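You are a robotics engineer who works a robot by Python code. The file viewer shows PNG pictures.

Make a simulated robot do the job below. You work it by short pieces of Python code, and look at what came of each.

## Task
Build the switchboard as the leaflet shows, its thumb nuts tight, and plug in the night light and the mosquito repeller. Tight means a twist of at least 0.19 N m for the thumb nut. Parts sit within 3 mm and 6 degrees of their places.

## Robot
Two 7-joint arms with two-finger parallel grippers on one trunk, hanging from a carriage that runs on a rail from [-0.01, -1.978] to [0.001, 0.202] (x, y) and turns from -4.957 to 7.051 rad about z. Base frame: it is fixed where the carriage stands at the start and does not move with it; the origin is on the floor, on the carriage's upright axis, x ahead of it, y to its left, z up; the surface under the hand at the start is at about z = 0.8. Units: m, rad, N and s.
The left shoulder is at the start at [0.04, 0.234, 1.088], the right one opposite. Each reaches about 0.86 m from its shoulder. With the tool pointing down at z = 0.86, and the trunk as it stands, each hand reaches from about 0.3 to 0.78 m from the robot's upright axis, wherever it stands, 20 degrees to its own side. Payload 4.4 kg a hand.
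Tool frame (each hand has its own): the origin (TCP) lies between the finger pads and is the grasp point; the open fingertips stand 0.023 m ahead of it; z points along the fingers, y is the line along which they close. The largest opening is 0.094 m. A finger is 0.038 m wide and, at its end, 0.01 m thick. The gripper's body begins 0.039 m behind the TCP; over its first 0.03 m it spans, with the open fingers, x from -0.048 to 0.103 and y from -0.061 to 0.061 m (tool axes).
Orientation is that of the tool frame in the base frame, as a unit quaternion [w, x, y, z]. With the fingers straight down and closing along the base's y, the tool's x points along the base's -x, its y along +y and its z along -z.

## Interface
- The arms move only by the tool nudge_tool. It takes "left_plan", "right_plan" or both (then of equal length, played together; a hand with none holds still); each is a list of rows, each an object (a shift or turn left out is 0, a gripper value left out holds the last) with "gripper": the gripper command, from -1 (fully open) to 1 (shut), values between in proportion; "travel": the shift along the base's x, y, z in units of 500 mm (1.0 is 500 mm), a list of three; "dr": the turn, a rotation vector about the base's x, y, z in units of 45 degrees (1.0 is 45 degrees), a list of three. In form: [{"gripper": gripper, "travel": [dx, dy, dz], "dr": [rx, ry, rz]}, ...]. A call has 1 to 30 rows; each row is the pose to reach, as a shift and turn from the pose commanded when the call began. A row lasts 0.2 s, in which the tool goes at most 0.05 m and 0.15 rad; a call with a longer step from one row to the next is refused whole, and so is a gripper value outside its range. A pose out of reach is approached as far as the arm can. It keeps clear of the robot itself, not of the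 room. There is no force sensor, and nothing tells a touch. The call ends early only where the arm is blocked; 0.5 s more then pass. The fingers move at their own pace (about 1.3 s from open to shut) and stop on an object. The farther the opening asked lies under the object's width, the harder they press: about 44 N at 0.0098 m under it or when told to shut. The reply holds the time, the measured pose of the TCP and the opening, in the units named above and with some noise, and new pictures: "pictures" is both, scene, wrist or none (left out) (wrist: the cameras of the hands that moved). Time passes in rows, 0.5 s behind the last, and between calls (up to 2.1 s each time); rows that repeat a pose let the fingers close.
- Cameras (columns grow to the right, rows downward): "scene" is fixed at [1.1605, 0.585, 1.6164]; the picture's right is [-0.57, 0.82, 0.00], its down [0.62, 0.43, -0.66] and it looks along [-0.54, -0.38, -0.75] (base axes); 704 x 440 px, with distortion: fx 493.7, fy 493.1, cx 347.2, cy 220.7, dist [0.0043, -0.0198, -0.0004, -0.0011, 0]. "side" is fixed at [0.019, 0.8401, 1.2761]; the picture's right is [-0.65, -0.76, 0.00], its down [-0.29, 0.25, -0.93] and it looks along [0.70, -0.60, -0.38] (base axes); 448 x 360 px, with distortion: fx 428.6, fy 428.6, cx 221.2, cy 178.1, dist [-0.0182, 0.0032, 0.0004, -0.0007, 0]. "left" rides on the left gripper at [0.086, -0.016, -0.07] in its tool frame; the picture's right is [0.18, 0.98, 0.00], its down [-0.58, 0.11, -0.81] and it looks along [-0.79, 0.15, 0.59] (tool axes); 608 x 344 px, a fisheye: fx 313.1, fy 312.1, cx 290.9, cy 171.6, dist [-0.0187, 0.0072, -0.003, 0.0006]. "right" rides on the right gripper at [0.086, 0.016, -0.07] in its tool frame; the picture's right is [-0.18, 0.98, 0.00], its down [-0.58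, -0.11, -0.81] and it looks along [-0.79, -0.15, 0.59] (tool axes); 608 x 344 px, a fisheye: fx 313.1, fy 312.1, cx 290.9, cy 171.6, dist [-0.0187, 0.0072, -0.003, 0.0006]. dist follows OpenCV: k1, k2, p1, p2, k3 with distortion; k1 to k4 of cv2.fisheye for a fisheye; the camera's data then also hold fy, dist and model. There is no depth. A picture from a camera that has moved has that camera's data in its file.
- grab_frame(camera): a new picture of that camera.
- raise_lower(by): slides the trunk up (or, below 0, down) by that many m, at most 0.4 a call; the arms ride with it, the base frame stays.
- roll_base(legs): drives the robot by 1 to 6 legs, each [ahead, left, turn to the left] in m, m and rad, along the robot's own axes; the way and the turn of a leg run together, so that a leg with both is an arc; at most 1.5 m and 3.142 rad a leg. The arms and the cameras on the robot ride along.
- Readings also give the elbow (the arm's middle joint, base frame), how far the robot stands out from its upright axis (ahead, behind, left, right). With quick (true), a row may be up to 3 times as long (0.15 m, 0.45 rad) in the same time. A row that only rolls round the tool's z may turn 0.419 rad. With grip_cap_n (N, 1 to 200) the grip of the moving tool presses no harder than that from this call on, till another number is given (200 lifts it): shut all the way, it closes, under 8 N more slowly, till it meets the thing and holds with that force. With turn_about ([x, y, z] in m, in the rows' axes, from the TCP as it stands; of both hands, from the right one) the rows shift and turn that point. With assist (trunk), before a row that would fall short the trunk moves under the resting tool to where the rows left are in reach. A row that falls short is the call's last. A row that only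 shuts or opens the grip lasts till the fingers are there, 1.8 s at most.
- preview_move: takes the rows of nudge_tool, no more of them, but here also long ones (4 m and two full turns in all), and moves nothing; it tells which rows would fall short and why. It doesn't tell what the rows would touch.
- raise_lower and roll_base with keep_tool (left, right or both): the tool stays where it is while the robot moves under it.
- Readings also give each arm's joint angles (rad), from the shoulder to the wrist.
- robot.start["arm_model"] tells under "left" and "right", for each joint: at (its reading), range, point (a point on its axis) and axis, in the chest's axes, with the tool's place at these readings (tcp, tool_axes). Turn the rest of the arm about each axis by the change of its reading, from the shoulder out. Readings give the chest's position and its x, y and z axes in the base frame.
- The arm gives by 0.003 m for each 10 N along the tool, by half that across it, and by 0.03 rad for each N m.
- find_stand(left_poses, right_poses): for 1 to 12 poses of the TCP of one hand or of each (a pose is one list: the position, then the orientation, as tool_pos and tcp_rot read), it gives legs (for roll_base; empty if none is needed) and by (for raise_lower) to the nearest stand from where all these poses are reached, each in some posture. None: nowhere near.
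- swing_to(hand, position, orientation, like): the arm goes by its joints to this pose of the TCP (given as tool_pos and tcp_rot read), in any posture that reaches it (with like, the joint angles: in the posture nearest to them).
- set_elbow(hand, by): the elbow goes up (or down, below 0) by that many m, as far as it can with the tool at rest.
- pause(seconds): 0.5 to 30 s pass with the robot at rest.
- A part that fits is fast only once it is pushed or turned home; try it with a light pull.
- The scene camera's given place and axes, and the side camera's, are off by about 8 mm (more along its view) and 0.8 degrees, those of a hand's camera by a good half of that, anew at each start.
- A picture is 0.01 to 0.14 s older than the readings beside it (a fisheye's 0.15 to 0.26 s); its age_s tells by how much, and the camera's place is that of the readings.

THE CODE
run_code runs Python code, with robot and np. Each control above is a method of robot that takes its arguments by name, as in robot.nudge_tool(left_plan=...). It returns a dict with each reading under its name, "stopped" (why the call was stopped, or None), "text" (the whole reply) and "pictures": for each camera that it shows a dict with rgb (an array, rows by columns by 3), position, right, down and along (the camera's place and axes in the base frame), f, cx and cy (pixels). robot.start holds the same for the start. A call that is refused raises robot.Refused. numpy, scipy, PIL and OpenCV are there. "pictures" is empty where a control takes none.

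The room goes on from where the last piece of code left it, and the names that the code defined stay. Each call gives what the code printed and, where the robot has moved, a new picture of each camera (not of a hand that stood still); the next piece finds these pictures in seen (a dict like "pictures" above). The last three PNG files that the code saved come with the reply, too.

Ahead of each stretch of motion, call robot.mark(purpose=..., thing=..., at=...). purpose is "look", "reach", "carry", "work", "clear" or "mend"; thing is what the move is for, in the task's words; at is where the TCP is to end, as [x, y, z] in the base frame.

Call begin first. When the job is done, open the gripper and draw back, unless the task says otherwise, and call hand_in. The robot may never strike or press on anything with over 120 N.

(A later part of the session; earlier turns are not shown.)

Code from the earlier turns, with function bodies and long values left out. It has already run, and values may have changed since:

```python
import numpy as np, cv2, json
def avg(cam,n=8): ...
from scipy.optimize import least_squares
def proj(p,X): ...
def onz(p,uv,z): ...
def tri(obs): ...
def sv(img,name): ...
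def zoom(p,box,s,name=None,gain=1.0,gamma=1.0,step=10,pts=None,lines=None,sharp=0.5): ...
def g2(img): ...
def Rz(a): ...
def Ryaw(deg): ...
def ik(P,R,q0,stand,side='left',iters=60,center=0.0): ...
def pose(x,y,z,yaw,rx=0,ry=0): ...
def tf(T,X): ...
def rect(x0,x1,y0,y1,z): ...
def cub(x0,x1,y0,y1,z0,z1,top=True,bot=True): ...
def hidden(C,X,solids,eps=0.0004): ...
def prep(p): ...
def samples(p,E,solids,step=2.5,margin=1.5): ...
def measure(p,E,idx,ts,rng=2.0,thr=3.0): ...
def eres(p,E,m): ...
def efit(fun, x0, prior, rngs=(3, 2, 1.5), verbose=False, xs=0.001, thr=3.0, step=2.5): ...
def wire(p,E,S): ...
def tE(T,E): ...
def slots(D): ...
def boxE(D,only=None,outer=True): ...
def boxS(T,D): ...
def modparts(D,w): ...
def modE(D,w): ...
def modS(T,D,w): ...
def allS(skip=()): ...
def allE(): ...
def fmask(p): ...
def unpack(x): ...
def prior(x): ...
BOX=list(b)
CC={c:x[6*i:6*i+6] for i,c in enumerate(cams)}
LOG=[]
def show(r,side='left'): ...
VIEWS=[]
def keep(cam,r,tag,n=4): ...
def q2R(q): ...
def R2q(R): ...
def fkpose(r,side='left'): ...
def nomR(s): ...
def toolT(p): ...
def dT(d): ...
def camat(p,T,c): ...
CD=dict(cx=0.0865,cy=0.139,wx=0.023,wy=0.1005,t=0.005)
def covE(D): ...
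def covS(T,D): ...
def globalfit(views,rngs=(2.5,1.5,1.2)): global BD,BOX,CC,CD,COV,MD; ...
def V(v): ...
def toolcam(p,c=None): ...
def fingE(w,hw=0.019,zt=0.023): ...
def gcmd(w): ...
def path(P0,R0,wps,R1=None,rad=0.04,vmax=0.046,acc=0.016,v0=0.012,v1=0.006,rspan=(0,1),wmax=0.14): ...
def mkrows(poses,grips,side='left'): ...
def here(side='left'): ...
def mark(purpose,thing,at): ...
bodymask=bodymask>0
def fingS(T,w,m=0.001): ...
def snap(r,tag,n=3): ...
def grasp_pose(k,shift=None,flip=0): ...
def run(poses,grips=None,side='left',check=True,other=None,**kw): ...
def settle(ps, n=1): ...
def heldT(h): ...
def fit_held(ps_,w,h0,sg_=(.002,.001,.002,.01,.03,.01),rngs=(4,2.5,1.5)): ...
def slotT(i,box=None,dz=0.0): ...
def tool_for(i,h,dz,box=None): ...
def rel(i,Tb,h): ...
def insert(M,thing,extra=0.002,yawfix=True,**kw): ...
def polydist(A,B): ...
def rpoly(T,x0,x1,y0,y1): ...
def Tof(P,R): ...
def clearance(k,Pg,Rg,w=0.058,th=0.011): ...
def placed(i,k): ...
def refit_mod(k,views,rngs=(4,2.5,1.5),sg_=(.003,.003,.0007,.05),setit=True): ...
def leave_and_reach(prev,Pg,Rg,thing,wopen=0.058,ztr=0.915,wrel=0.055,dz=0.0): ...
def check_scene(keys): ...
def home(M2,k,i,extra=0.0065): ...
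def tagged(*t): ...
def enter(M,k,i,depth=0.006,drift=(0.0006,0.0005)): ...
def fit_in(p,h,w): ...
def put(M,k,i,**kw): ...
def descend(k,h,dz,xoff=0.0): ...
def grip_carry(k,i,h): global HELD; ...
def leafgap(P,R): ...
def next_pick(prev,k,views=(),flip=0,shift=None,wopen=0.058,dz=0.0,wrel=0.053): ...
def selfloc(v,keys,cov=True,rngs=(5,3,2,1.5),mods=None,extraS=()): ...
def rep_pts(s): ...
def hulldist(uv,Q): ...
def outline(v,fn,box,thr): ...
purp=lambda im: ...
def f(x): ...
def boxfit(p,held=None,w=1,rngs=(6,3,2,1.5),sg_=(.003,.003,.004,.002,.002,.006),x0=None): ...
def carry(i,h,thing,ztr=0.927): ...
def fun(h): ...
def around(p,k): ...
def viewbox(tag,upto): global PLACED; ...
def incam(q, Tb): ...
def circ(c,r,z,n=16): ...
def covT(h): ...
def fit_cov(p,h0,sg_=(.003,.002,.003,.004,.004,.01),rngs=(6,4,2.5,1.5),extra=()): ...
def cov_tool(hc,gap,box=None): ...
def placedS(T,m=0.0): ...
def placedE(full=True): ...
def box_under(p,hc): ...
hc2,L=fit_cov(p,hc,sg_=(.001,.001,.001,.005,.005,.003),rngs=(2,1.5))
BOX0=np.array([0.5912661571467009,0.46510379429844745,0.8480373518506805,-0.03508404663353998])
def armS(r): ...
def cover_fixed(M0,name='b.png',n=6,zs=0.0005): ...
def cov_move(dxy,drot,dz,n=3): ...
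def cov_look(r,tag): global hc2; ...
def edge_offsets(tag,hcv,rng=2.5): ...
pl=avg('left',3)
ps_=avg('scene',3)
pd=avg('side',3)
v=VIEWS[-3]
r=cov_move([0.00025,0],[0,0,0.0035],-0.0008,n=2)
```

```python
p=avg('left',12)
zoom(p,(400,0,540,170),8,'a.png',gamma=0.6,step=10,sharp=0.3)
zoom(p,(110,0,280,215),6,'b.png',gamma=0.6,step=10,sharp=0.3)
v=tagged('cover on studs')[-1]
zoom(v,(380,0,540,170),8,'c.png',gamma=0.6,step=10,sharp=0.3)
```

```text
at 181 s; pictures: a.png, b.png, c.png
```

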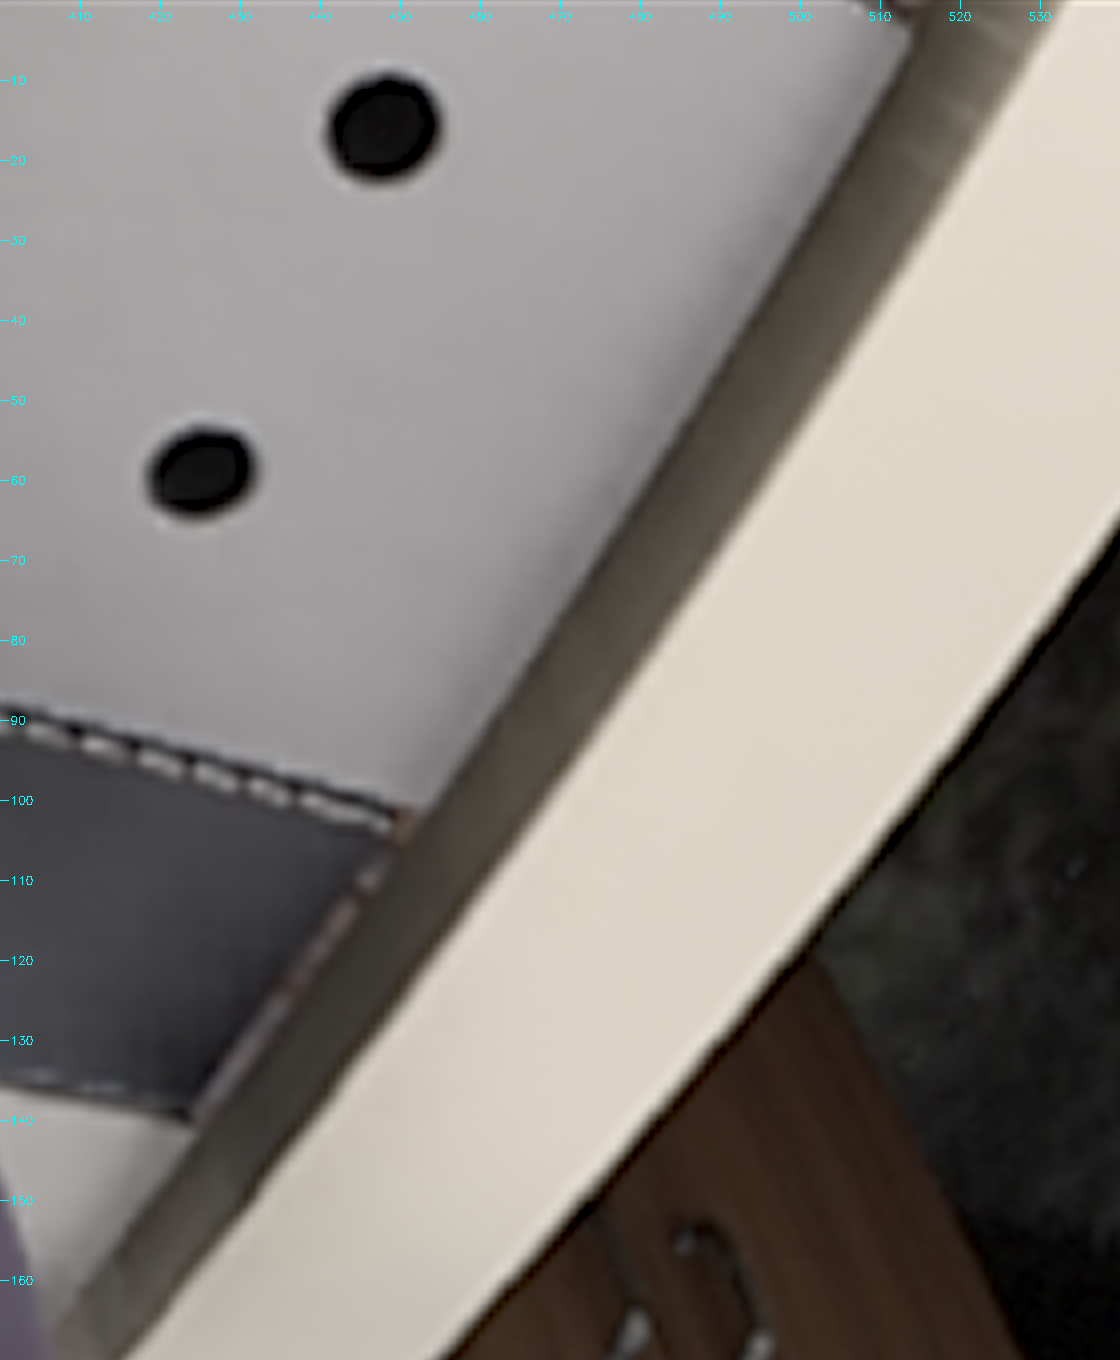

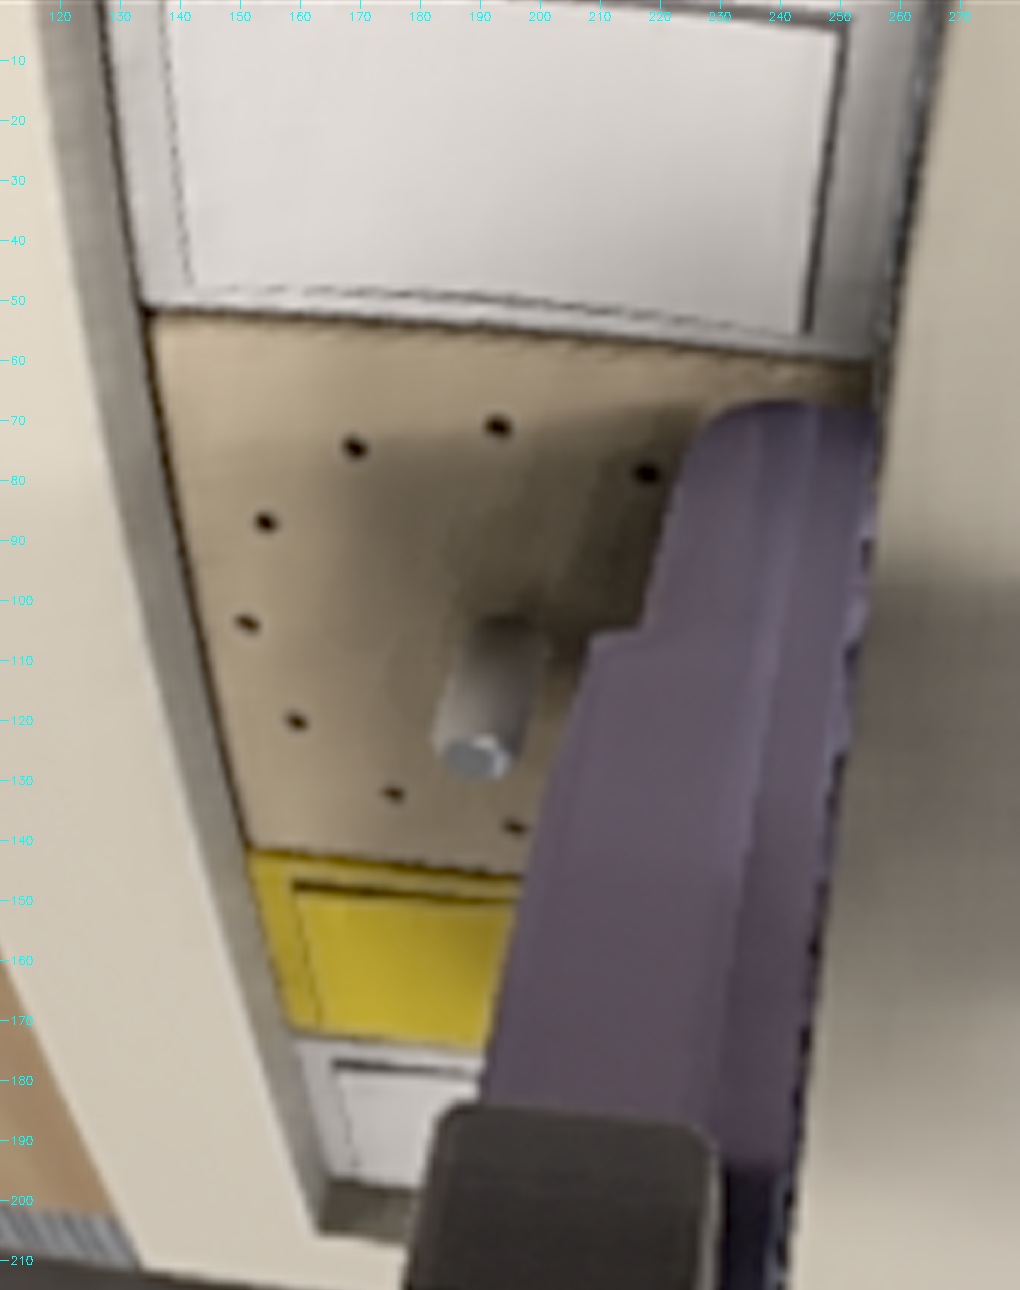

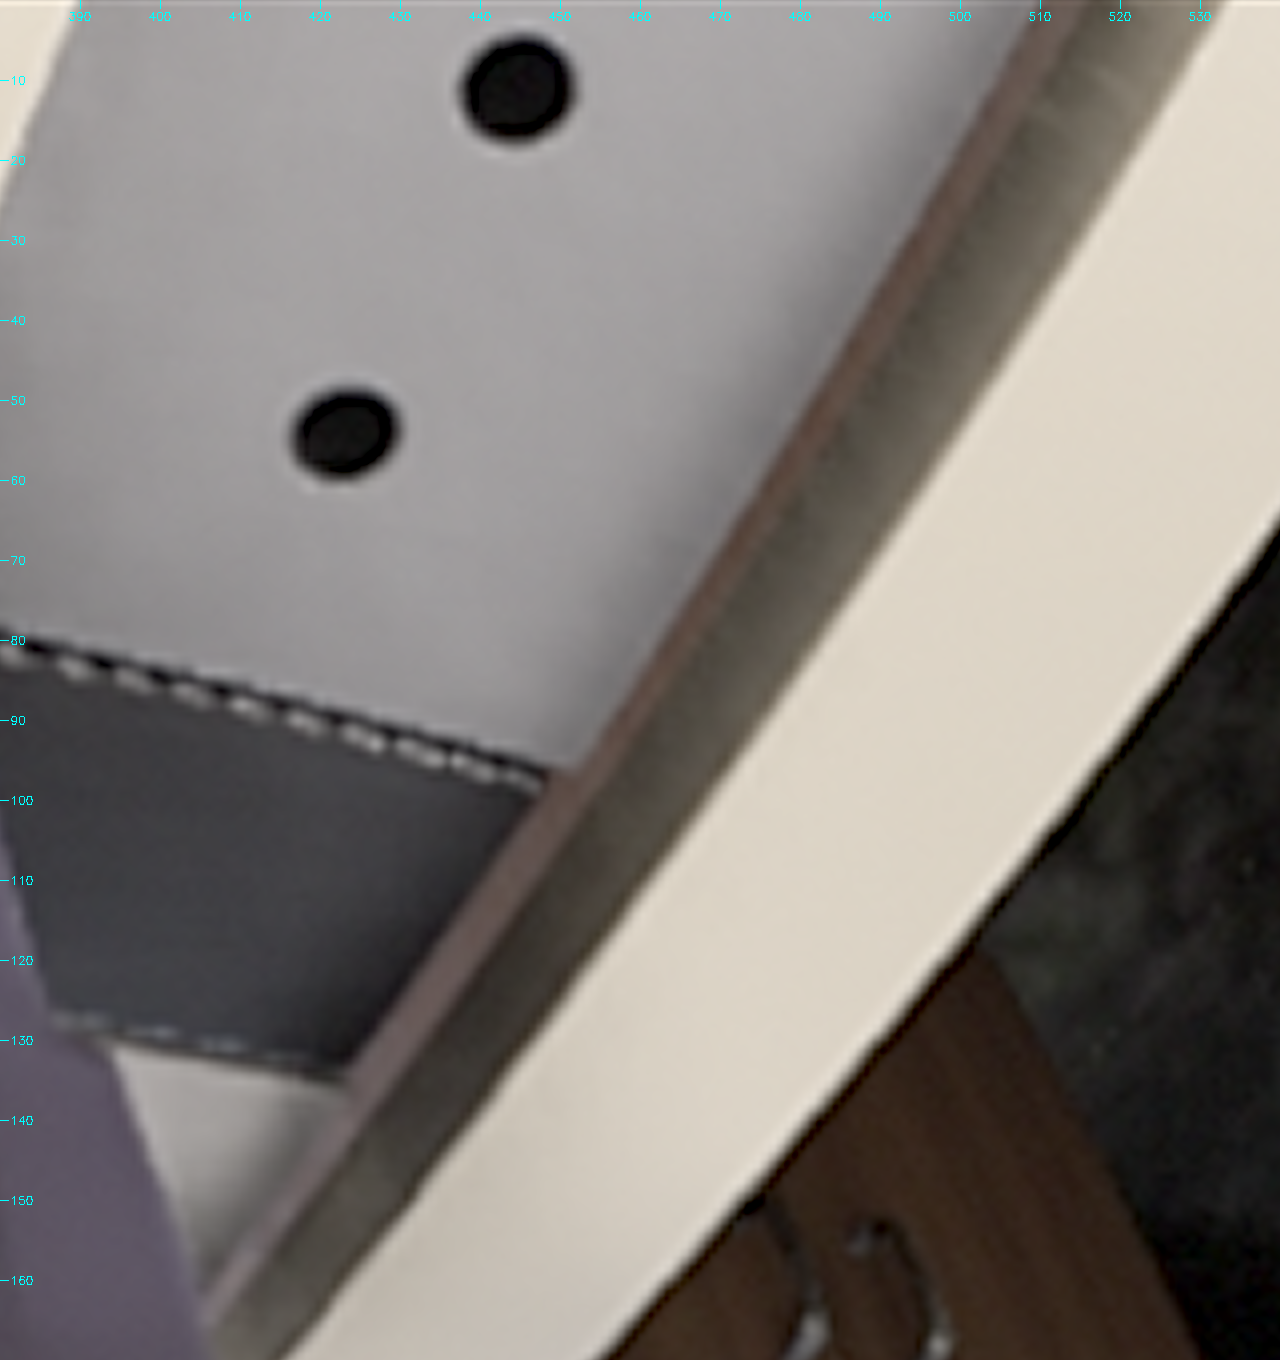

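```python
def blob(v,uv,r=9,dark=True):
    g=v['rgbf'].mean(2);x,y=[int(round(a)) for a in uv];w=g[max(0,y-r):y+r+1,x-r:x+r+1];Y,X=np.mgrid[max(0,y-r):y+r+1,x-r:x+r+1]
    m=np.clip((np.percentile(w,85)-w)/(np.percentile(w,85)-w.min()),0,1) if dark else np.clip((w-np.percentile(w,15))/(w.max()-np.percentile(w,15)),0,1)
    m=np.clip((m-0.3)/0.4,0,1);return np.array([(m*X).sum(),(m*Y).sum()])/m.sum()
out=[]
for tag,hs in (('cover on studs',[(444,11),(423,54)]),('cover on modules',[(446,14),(424,58)]),('cover trim',[(448,16),(425,59)])):
    v=tagged(tag)[-1];h,_=fit_cov(v,hc2,sg_=(.001,.001,.001,.005,.005,.003),rngs=(2,1.5));Tb,_=box_under(v,h)
    c=camat(v,np.linalg.inv(Tb),CC['left'])   # camera in box frame
    H=[onz(c,blob(v,u),0.0132)[0] for u in hs];print(tag,'holes',(np.array(H)*1000).round(2).tolist())
    Mc=np.linalg.inv(Tb)@covT(h);print('  cover',(Mc[:3,3]*1000).round(2),'window near bottom edge at y=-25',(tf(Mc,np.array([-0.04-CD['wx'],-0.025,-CD['t']]))*1000).round(2))
    # rectified strips on the module top plane
    xs=np.arange(-0.072,-0.055,0.00005);ys=np.arange(-0.056,0.05,0.0001);X,Y=np.meshgrid(xs,ys)
    uv=proj(c,np.stack([X.ravel(),Y.ravel(),np.full(X.size,0.0132)],1)).astype(np.float32)
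    im=cv2.remap(v['rgbf'],uv[:,0].reshape(X.shape),uv[:,1].reshape(X.shape),cv2.INTER_CUBIC)
    im=(255*(im.clip(0,255)/255)**0.6).astype(np.uint8)
    for k in range(-72,-54,1):
        i=int((k/1000+0.072)/0.00005);cv2.line(im,(i,0),(i,14 if k%2==0 else 7),(0,255,255),1)
        if k%4==0: cv2.putText(im,str(k),(i-14,28),0,0.4,(0,255,255),1)
    out.append(im)
    for y0,y1 in((-0.045,-0.005),(0.004,0.02),(0.028,0.04)):
        pr=im[(ys>y0)&(ys<y1)].astype(float).mean((0,2));g=np.gradient(cv2.GaussianBlur(pr[None],(0,0),3)[0])
        pk=[i for i in range(1,len(g)-1) if abs(g[i])>abs(g[i-1]) and abs(g[i])>=abs(g[i+1]) and abs(g[i])>0.35]
        print('   y',y0,y1,[(round(xs[i]*1000,2),round(g[i],1)) for i in pk])
sv(np.hstack(out),'a.png')
```

```text
cover in hand mm [20.4  -0.11 17.39] rad [-0.0065 -0.0015  0.0004] n 293 med 0.13 sd [0.18 0.02 0.02 0.47 0.59 0.38]
box d mm [ 0.33 -0.1  -1.57] rad [-0.0027  0.0012  0.0055] n 485 med 0.18 sd [0.03 0.05 0.03 0.93 0.52 0.66]
cover on studs holes [[-39.92, -34.02, 13.2], [-40.05, -15.04, 13.2]]
  cover [ 0.43  0.09 22.1 ] window near bottom edge at y=-25 [-62.72 -24.9   15.29]
   y -0.045 -0.005 [(np.float64(-71.65), np.float64(-3.9)), (np.float64(-69.3), np.float64(-0.4)), (np.float64(-68.65), np.float64(-0.4)), (np.float64(-64.6), np.float64(0.5)), (np.float64(-62.3), np.float64(2.2)), (np.float64(-59.05), np.float64(0.4))]
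   y 0.004 0.02 [(np.float64(-71.45), np.float64(-4.8)), (np.float64(-64.5), np.float64(1.8)), (np.float64(-61.15), np.float64(-2.2))]
   y 0.028 0.04 [(np.float64(-71.5), np.float64(-4.2)), (np.float64(-70.05), np.float64(0.4)), (np.float64(-65.8), np.float64(-0.4)), (np.float64(-64.4), np.float64(1.7)), (np.float64(-62.15), np.float64(-0.4)), (np.float64(-59.6), np.float64(0.7)), (np.float64(-58.9), np.float64(0.6))]
cover in hand mm [19.75 -0.11 17.38] rad [-0.0061 -0.0014  0.0003] n 286 med 0.2 sd [0.18 0.02 0.02 0.48 0.63 0.41]
box d mm [ 0.01 -0.02 -0.62] rad [-0.007  -0.0021  0.0017] n 481 med 0.19 sd [0.02 0.05 0.02 0.8  0.46 0.57]
cover on modules holes [[-39.94, -33.91, 13.2], [-40.02, -14.95, 13.2]]
  cover [ 0.2   0.61 19.68] window near bottom edge at y=-25 [-63.   -24.22  12.71]
   y -0.045 -0.005 [(np.float64(-69.5), np.float64(-4.4)), (np.float64(-67.05), np.float64(-0.4)), (np.float64(-63.65), np.float64(-0.4)), (np.float64(-62.3), np.float64(3.4)), (np.float64(-59.8), np.float64(0.4))]
   y 0.004 0.02 [(np.float64(-69.15), np.float64(-5.0)), (np.float64(-62.5), np.float64(1.4)), (np.float64(-60.85), np.float64(-1.5))]
   y 0.028 0.04 [(np.float64(-69.15), np.float64(-4.2)), (np.float64(-67.75), np.float64(0.5)), (np.float64(-62.3), np.float64(2.2)), (np.float64(-59.5), np.float64(0.6))]
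cover in hand mm [20.56 -0.2  17.21] rad [-0.0098 -0.0015 -0.0004] n 262 med 0.21 sd [0.2  0.03 0.02 0.59 0.66 0.4 ]
box d mm [ 0.52 -0.42 -1.19] rad [-0.0025  0.0035  0.0034] n 392 med 0.19 sd [0.09 0.1  0.14 1.13 1.49 0.81]
cover trim holes [[-39.46, -33.87, 13.2], [-39.59, -14.97, 13.2]]
  cover [ 0.84  0.02 19.38] window near bottom edge at y=-25 [-62.14 -25.44  12.7 ]
   y -0.045 -0.005 [(np.float64(-68.35), np.float64(-4.6)), (np.float64(-62.85), np.float64(-0.5)), (np.float64(-61.75), np.float64(3.5)), (np.float64(-59.45), np.float64(0.4))]
   y 0.004 0.02 [(np.float64(-68.65), np.float64(-5.0)), (np.float64(-62.05), np.float64(1.4)), (np.float64(-60.55), np.float64(-1.6))]
   y 0.028 0.04 [(np.float64(-69.05), np.float64(-4.2)), (np.float64(-67.65), np.float64(0.5)), (np.float64(-62.15), np.float64(2.2)), (np.float64(-59.2), np.float64(0.6))]
at 181 s; pictures: a.png
```

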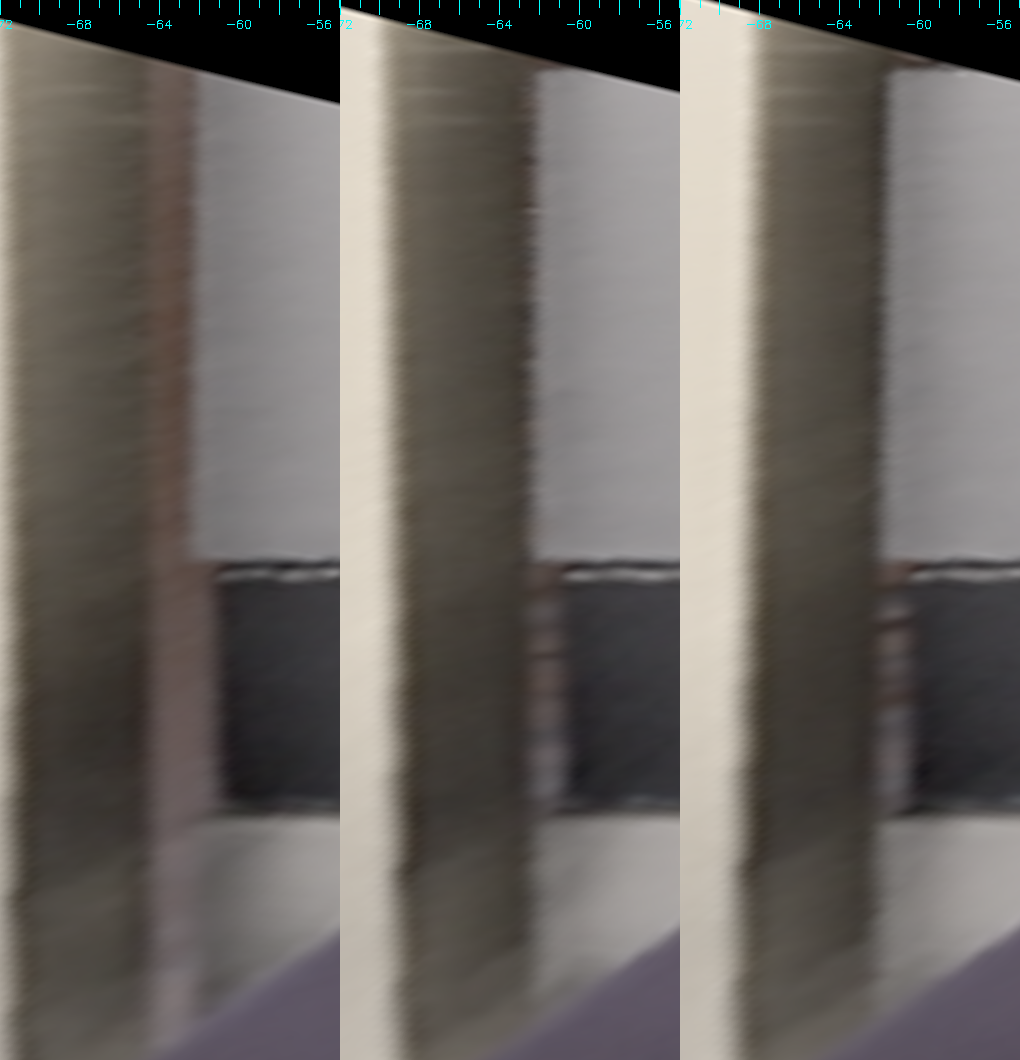

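```python
P0,R0=here();P1=P0+[0,0,0.0017]
mark('clear','cover plate',P1)
r=run([(P1,R0),(P1,R0),(P1,R0)],[gcmd(0.0385)]*3)
p=snap(r,'cover released');zoom(p,(100,0,560,240),3.6,'a.png',gamma=0.7,step=20)
M0=np.eye(4);M0[2,3]=0.007
xc=cover_fixed(M0,zs=0.004)
```

```text
3 rows | stopped None | t 181.7 | pos [0.5928, 0.4853, 0.8851] err mm [ 0.3 -1.1  0.8] rot err [-0.     0.004  0.002] w 0.0385 
   q [1.618, 1.82, -1.653, 1.587, -1.583, 1.534, -1.335] el [0.2714, 0.5404, 1.0575] chest z 1.0653
fixed cams: cover in box frame [ 0.54 -0.35  7.76] [ 0.0021 -0.0011 -0.0018] n 537 med 0.1 sd [0.07 0.04 0.08 0.9  0.86 0.63]
at 182 s; pictures: scene, left, side, a.png, b.png
```

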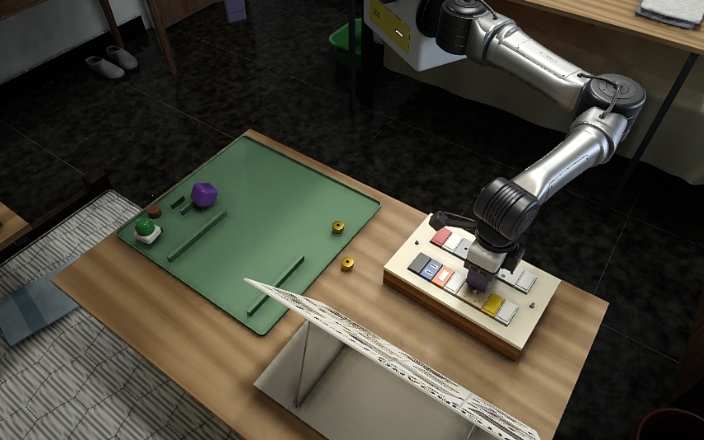

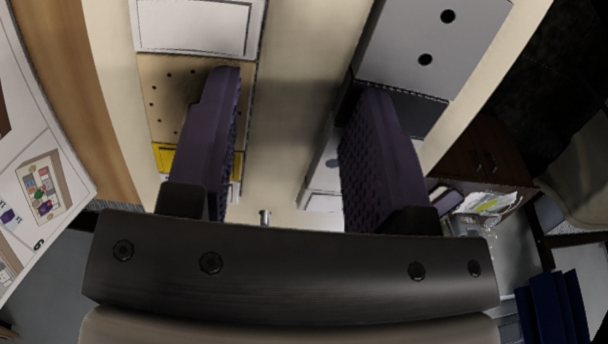

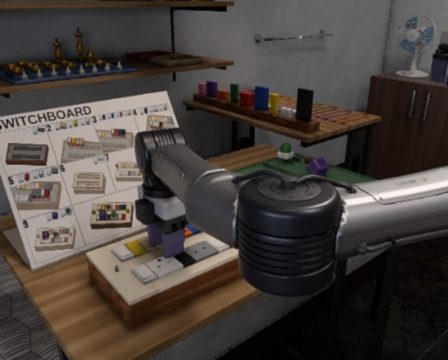

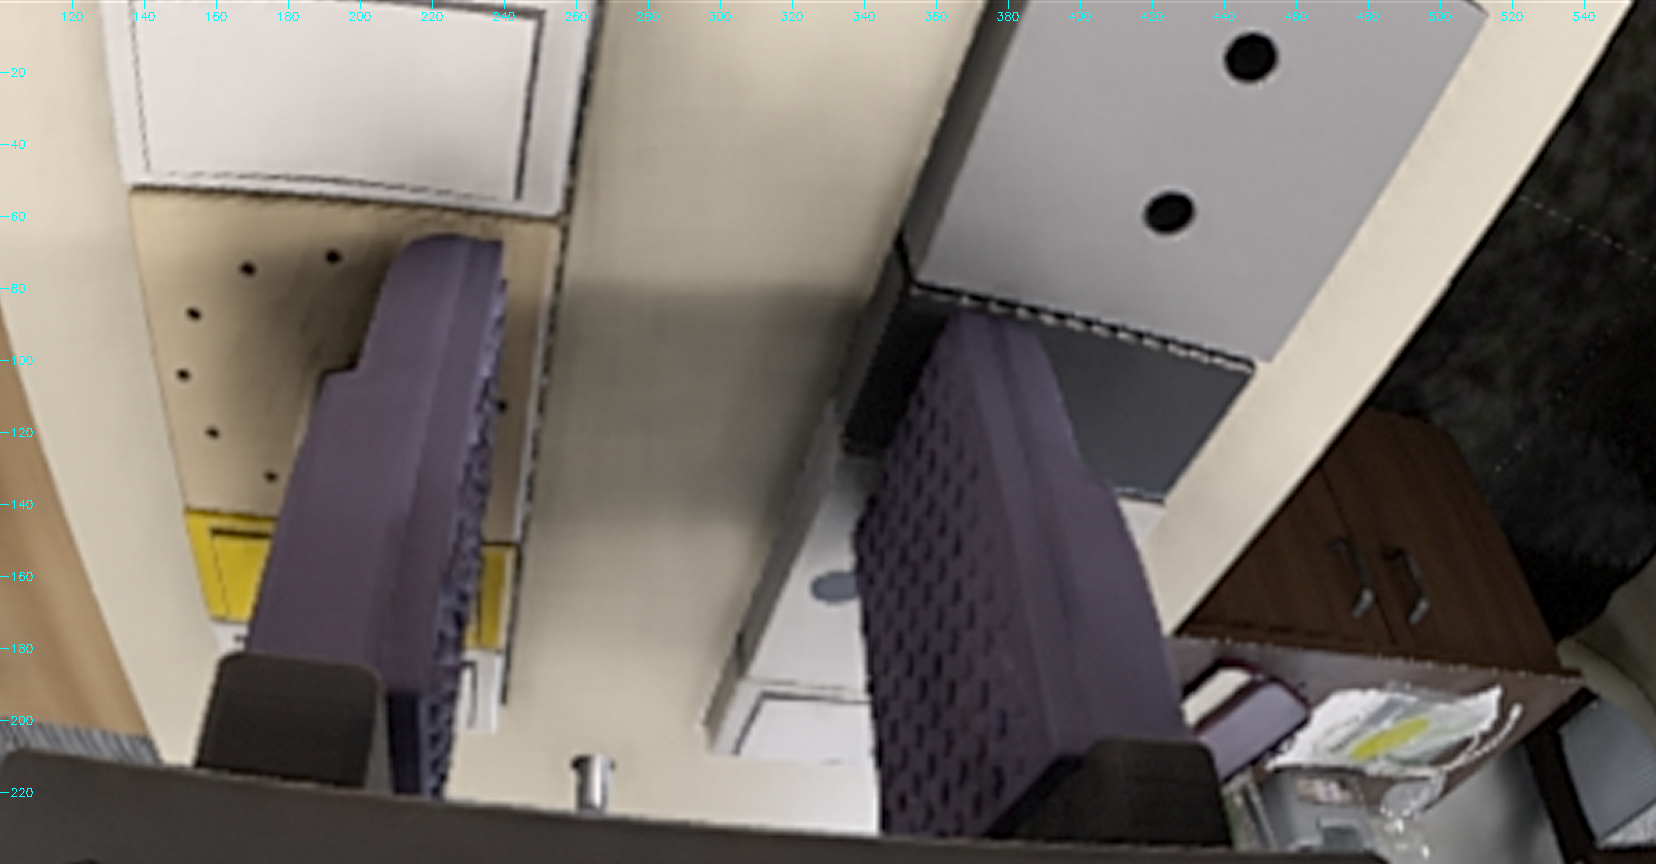

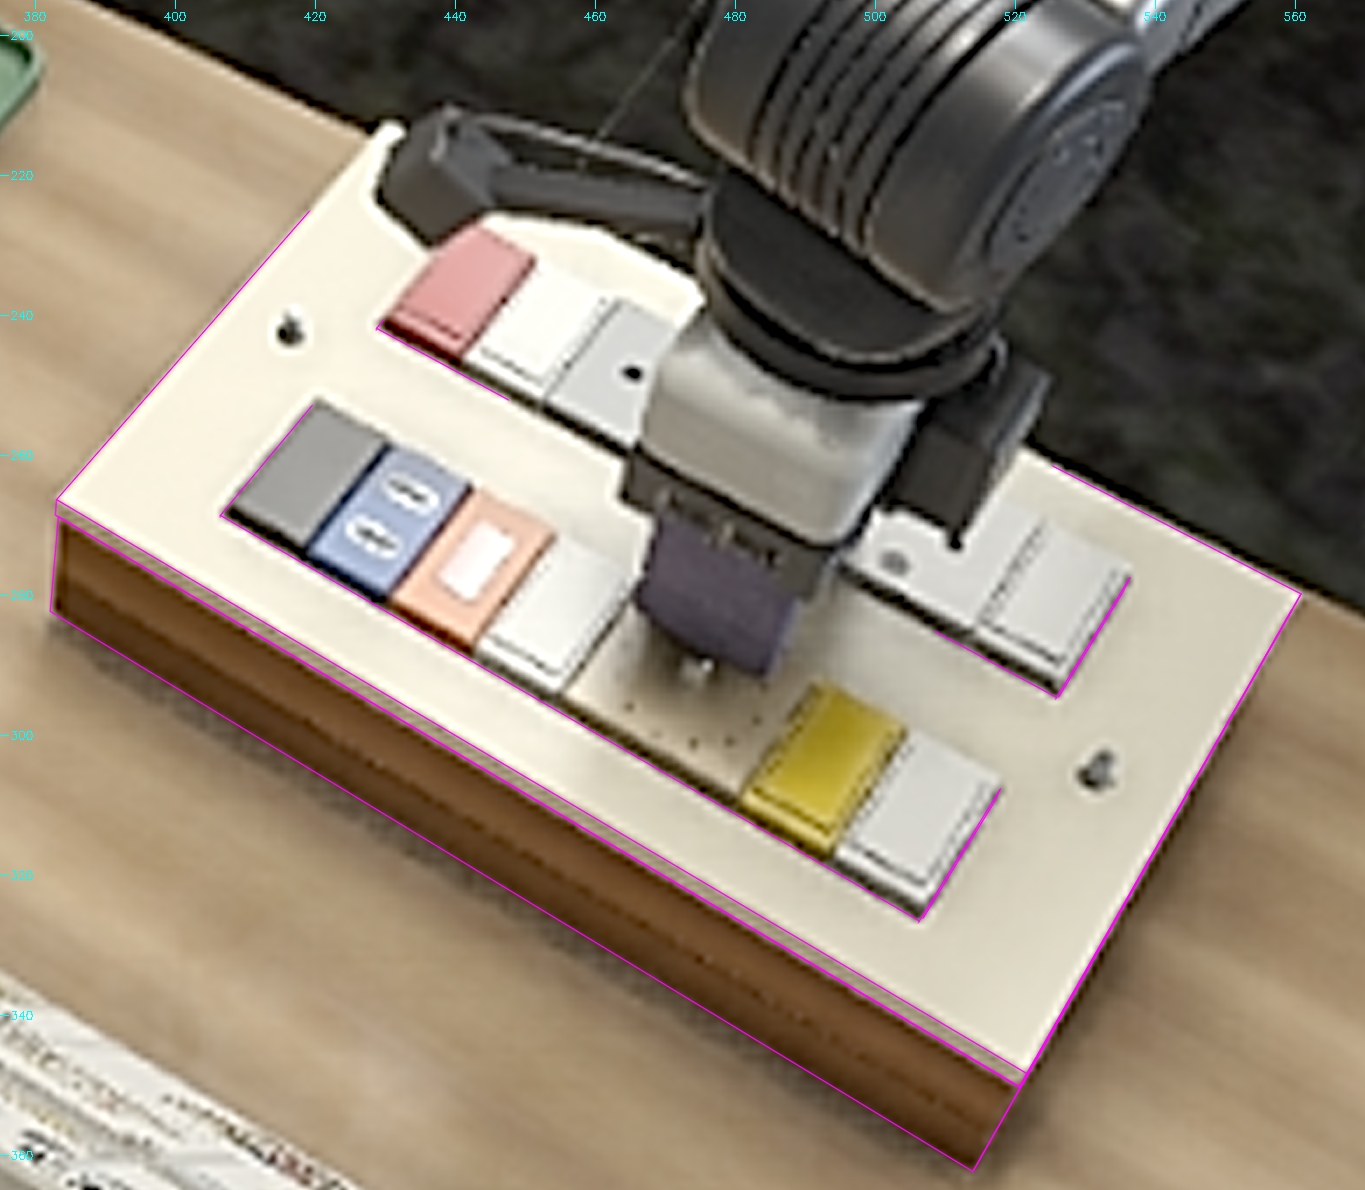

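```python
N1=np.array([0.615,0.178,0.815]);N2=np.array([0.679,0.247,0.811])
c=[]
for i,v in enumerate(VIEWS):
    if v['cam']!='left' or 'T' not in v: continue
    C=V(v)
    for k,N in (('n1',N1),('n2',N2)):
        uv=proj(C,N)[0];d=np.linalg.norm(N-C['position'])
        if 15<uv[0]<593 and 10<uv[1]<330 and (N-C['position'])@C['along']>0 and not bodymask[int(uv[1]),int(uv[0])]:
            c.append((k,round(d,3),i,v['tag'],uv.round(0)))
c.sort(key=lambda t:(t[0],t[1]))
for t in c: print(t)
ims=[]
for k in('n1','n2'):
    row=[]
    for t in [t for t in c if t[0]==k][:6]:
        u,w=t[4];im=zoom(VIEWS[t[2]],(u-35,w-35,u+35,w+35),4,gamma=0.7,step=20);cv2.putText(im,t[3],(20,270),0,0.5,(255,255,0),1);row.append(im)
    while len(row)<6: row.append(row[-1]*0)
    ims.append(np.hstack(row))
sv(np.vstack(ims),'a.png')
pd=avg('side',10);zoom(pd,(0,85,185,275),6,'b.png',step=0)
```

```text
('n1', np.float64(0.177), 43, 'around w2', array([117., 129.]))
('n1', np.float64(0.177), 44, 'grip w2', array([117., 129.]))
('n1', np.float64(0.222), 66, 'around w3', array([ 63., 152.]))
('n1', np.float64(0.222), 67, 'grip w3', array([ 63., 151.]))
('n1', np.float64(0.285), 4, 'hover w1', array([288., 150.]))
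('n1', np.float64(0.292), 78, 'lift cover', array([466., 188.]))
('n1', np.float64(0.481), 0, 'start', array([137.,  59.]))
('n2', np.float64(0.192), 38, 'around k2', array([578.,  72.]))
('n2', np.float64(0.192), 39, 'grip k2', array([578.,  72.]))
('n2', np.float64(0.254), 43, 'around w2', array([ 45., 163.]))
('n2', np.float64(0.255), 44, 'grip w2', array([ 45., 163.]))
('n2', np.float64(0.308), 78, 'lift cover', array([373., 217.]))
('n2', np.float64(0.342), 4, 'hover w1', array([218., 181.]))
('n2', np.float64(0.429), 2, 'turned', array([416.,  11.]))
('n2', np.float64(0.502), 0, 'start', array([184.,  93.]))
at 182 s; pictures: a.png, b.png
```

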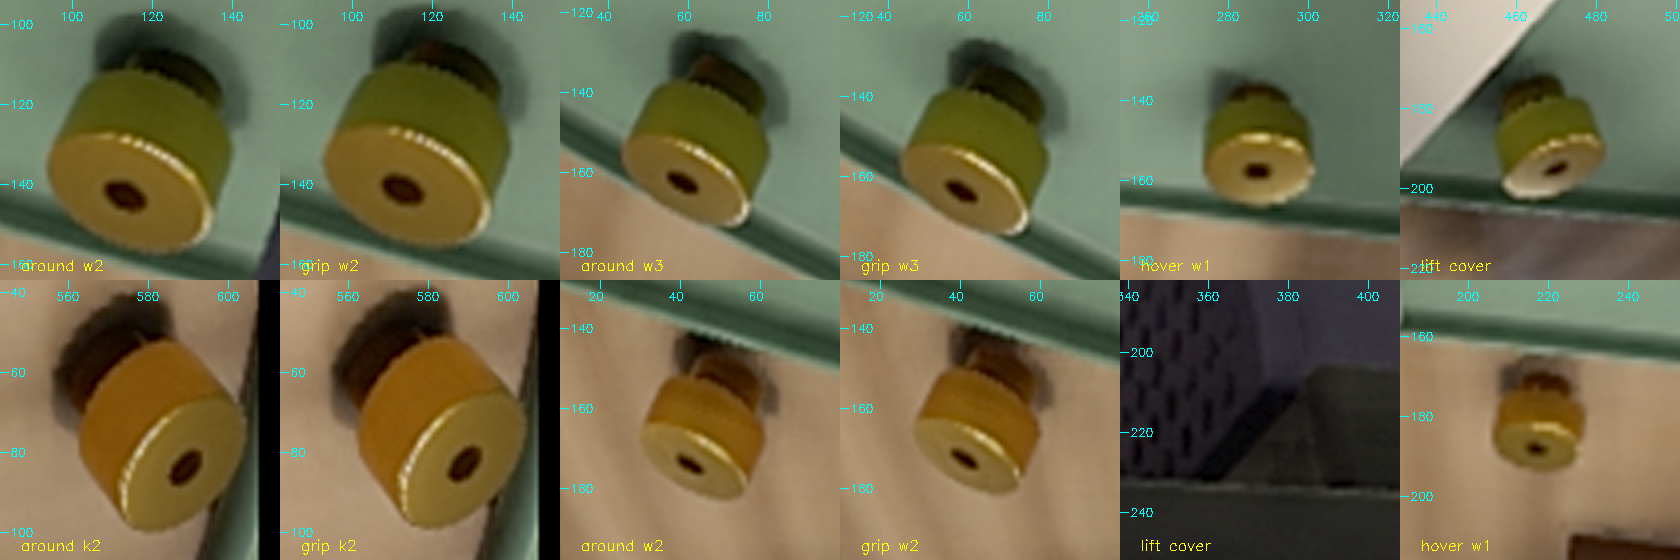

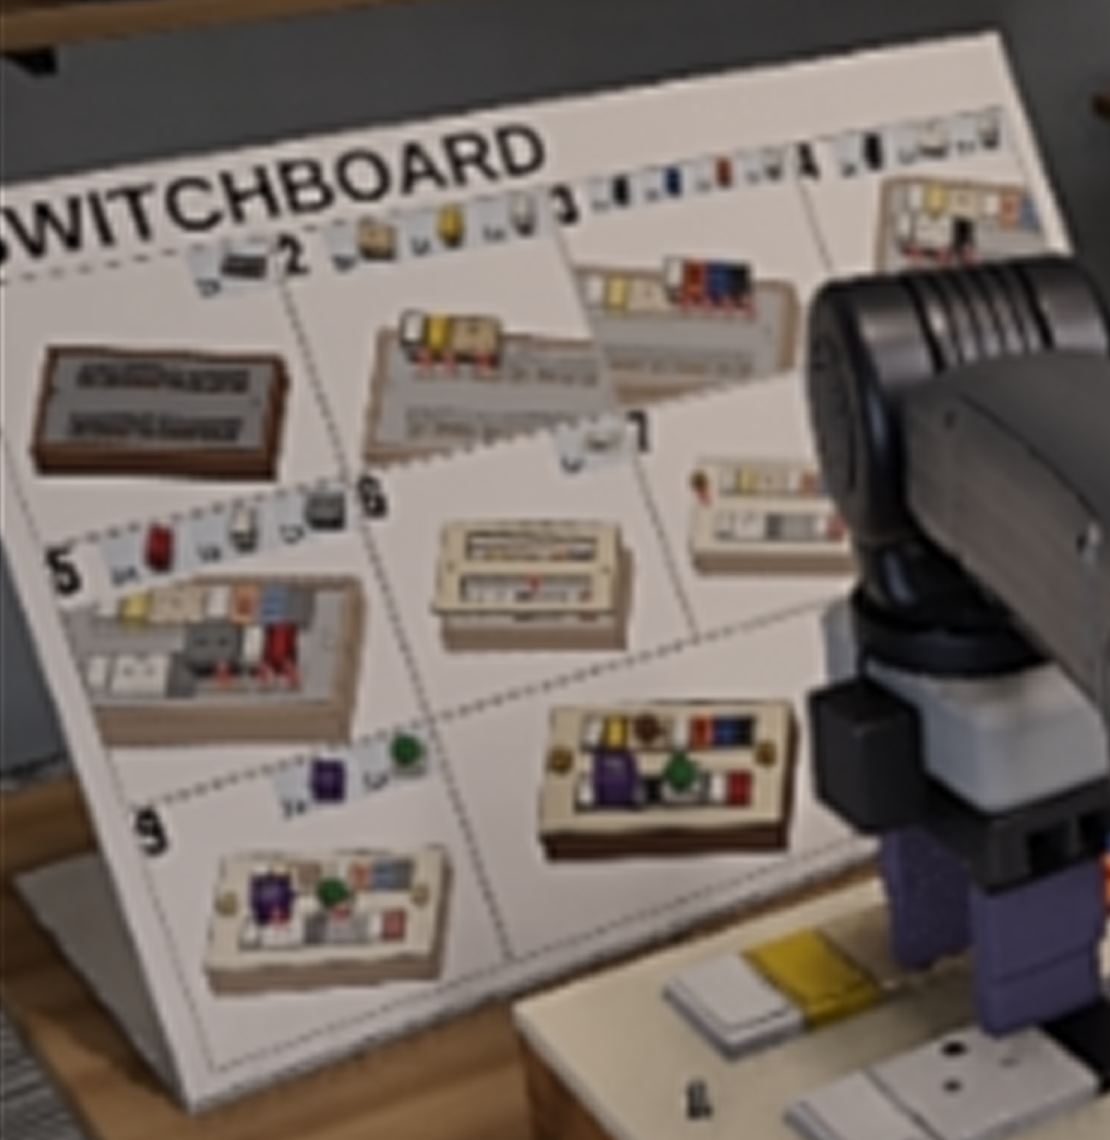

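```python
_hid_box=hidden
def hidden(C,X,solids,eps=0.0004):
    h=_hid_box(C,X,[s for s in solids if len(s)==3],eps)
    for s in solids:
        if len(s)!=4: continue
        T,r,z0,z1=s;Ti=np.linalg.inv(T);o=tf(Ti,C);x=tf(Ti,X);d=x-o;d[np.abs(d)<1e-9]=1e-9;e=0.00015
        t1=(z0+e-o[2])/d[:,2];t2=(z1-e-o[2])/d[:,2];a=np.minimum(t1,t2);b=np.maximum(t1,t2)
        A=(d[:,:2]**2).sum(1);B=d[:,:2]@o[:2];Cc=o[:2]@o[:2]-(r-e)**2;D=B*B-A*Cc;ok=D>0;sq=np.sqrt(np.maximum(D,0))
        a=np.maximum(a,(-B-sq)/A);b=np.minimum(b,(-B+sq)/A);h|=ok&(a<b)&(a<1)&(b>0)
    return h
def ringE(T,r,z,n=48,c=(0,0)):
    a=np.arange(n)*2*np.pi/n;P=np.stack([c[0]+r*np.cos(a),c[1]+r*np.sin(a),np.full(n,z)],1);t=np.stack([-np.sin(a),np.cos(a),0*a],1)*0.0005
    return tE(T,np.stack([P-t,P+t],1))
def silE(T,r,z0,z1,C,n=6,c=(0,0)):
    o=tf(np.linalg.inv(T),C)[:2]-c;d=np.linalg.norm(o);a0=np.arctan2(o[1],o[0]);da=np.arccos(min(1,r/d));E=[]
    for a in(a0+da,a0-da):
        for z in z0+(z1-z0)*(np.arange(n)+1)/(n+1): E.append([(c[0]+r*np.cos(a),c[1]+r*np.sin(a),z-0.0005),(c[0]+r*np.cos(a),c[1]+r*np.sin(a),z+0.0005)])
    return tE(T,E)
def psamp(p,E,S):
    X=E.mean(1);uv=proj(p,X);H,W=p['rgb'].shape[:2]
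    ok=(uv[:,0]>3)&(uv[:,0]<W-4)&(uv[:,1]>3)&(uv[:,1]<H-4)&~hidden(p['position'],X,S)&((X-p['position'])@p['along']>0.01)
    if p.get('mask') is not None: ok&=~p['mask'][uv[:,1].clip(0,H-1).astype(int),uv[:,0].clip(0,W-1).astype(int)]
    i=np.nonzero(ok)[0];return i,np.full(len(i),0.5)
def pfit(fun,x0,prior,rngs=(3,2,1.5),thr=3.0):
    global samples
    s0=samples;samples=lambda p,E,S,step:psamp(p,E,S)
    try: return efit(fun,x0,prior,rngs=rngs,thr=thr)
    finally: samples=s0
def pwire(p,E,S):
    i,_=psamp(p,E,S);return [proj(p,E[k].mean(0)+np.outer([-.5,.5],E[k,1]-E[k,0])*0.8) for k in i]
def nutM(T,D,C):
    # origin at the top face centre, z up
    r1,h1,r2,h,rb=D
    E=np.concatenate([ringE(T,r1,0),ringE(T,r1,-h1),ringE(T,rb,0,16),ringE(T,r2,-h,32),silE(T,r1,-h1,0,C),silE(T,r2,-h,-h1,C,4)])
    return E,[(T,r1,-h1,0),(T,r2,-h,-h1+0.001)]
vv={'n1':[43,44,66,67,4,78],'n2':[38,39,43,44,4]}
X1,e=tri([(V(VIEWS[43]),(113,143)),(V(VIEWS[66]),(58.5,161.5)),(V(VIEWS[4]),(287.3,157.7)),(V(VIEWS[78]),(469.7,195))]);print(X1,e)
X2,e=tri([(V(VIEWS[38]),(589.3,83.7)),(V(VIEWS[43]),(42.5,174)),(V(VIEWS[4]),(217,188))]);print(X2,e)
lst=[(k,i) for k in vv for i in vv[k]]
def fun(x):
    L=[]
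    for j,(k,i) in enumerate(lst):
        C=V(VIEWS[i]);X=(x[0:3] if k=='n1' else x[3:6])+C['right']*x[11+2*j]+C['down']*x[12+2*j];L.append((C,*nutM(pose(*X,0),x[6:11],C['position'])))
    return L
x0=np.r_[X1,X2,0.0125,0.011,0.008,0.019,0.003,np.zeros(2*len(lst))]
for j,(k,i,u) in enumerate([('n1',43,(113,143)),('n1',44,(110.7,141.3)),('n1',66,(58.5,161.5)),('n1',67,(58.3,163.3)),('n1',4,(287.3,157.7)),('n1',78,(469.7,195)),('n2',38,(589.3,83.7)),('n2',39,(589.3,83)),('n2',43,(42.5,174)),('n2',44,(41,172.7)),('n2',4,(217,188))]):
    C=V(VIEWS[i]);X=X1 if k=='n1' else X2
    x0[11+2*j:13+2*j]=least_squares(lambda d:proj(C,X+C['right']*d[0]+C['down']*d[1])[0]-u,[0,0],x_scale=1e-3).x
x,I=pfit(fun,x0,lambda x:np.r_[(x[:11]-x0[:11])/0.004,x[11:]/0.001],rngs=(4,3,2,1.5))
print((x*1000).round(2),I['n'],I['med']);NX=x.copy();ND=x[6:11].copy()
ims=[]
for (k,i),(C,E,S) in zip(lst,fun(x)):
    u,w=proj(C,E.mean((0,1)))[0];ims.append(zoom(VIEWS[i],(int(u)-33,int(w)-33,int(u)+33,int(w)+33),6,gamma=0.6,step=0,lines=pwire(C,E,S)))
ims.append(ims[0]*0);sv(np.vstack([np.hstack(ims[j:j+4]) for j in(0,4,8)]),'a.png')
```

```text
[0.6146 0.178  0.8233] [array([-0.3, -1.9]), array([-0.1,  0.5]), array([ 0.7, -0.3]), array([-0.5,  1. ])]
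[0.6782 0.2458 0.8207] [array([-0.9,  0.6]), array([-1.7, -0.5]), array([ 0.9, -0. ])]
[614.18 177.19 824.02 679.3  246.51 820.45  12.23  10.78   7.67  19.76   2.93   0.43   0.74   0.14  -0.11   0.08  -0.2   -0.17   0.63  -1.13   0.17  -0.43
  -1.08   1.41   0.18   1.26  -0.36   2.95   0.37   2.01  -0.36   0.02  -0.23] 1233 0.1747703114140224
at 182 s; pictures: a.png
```

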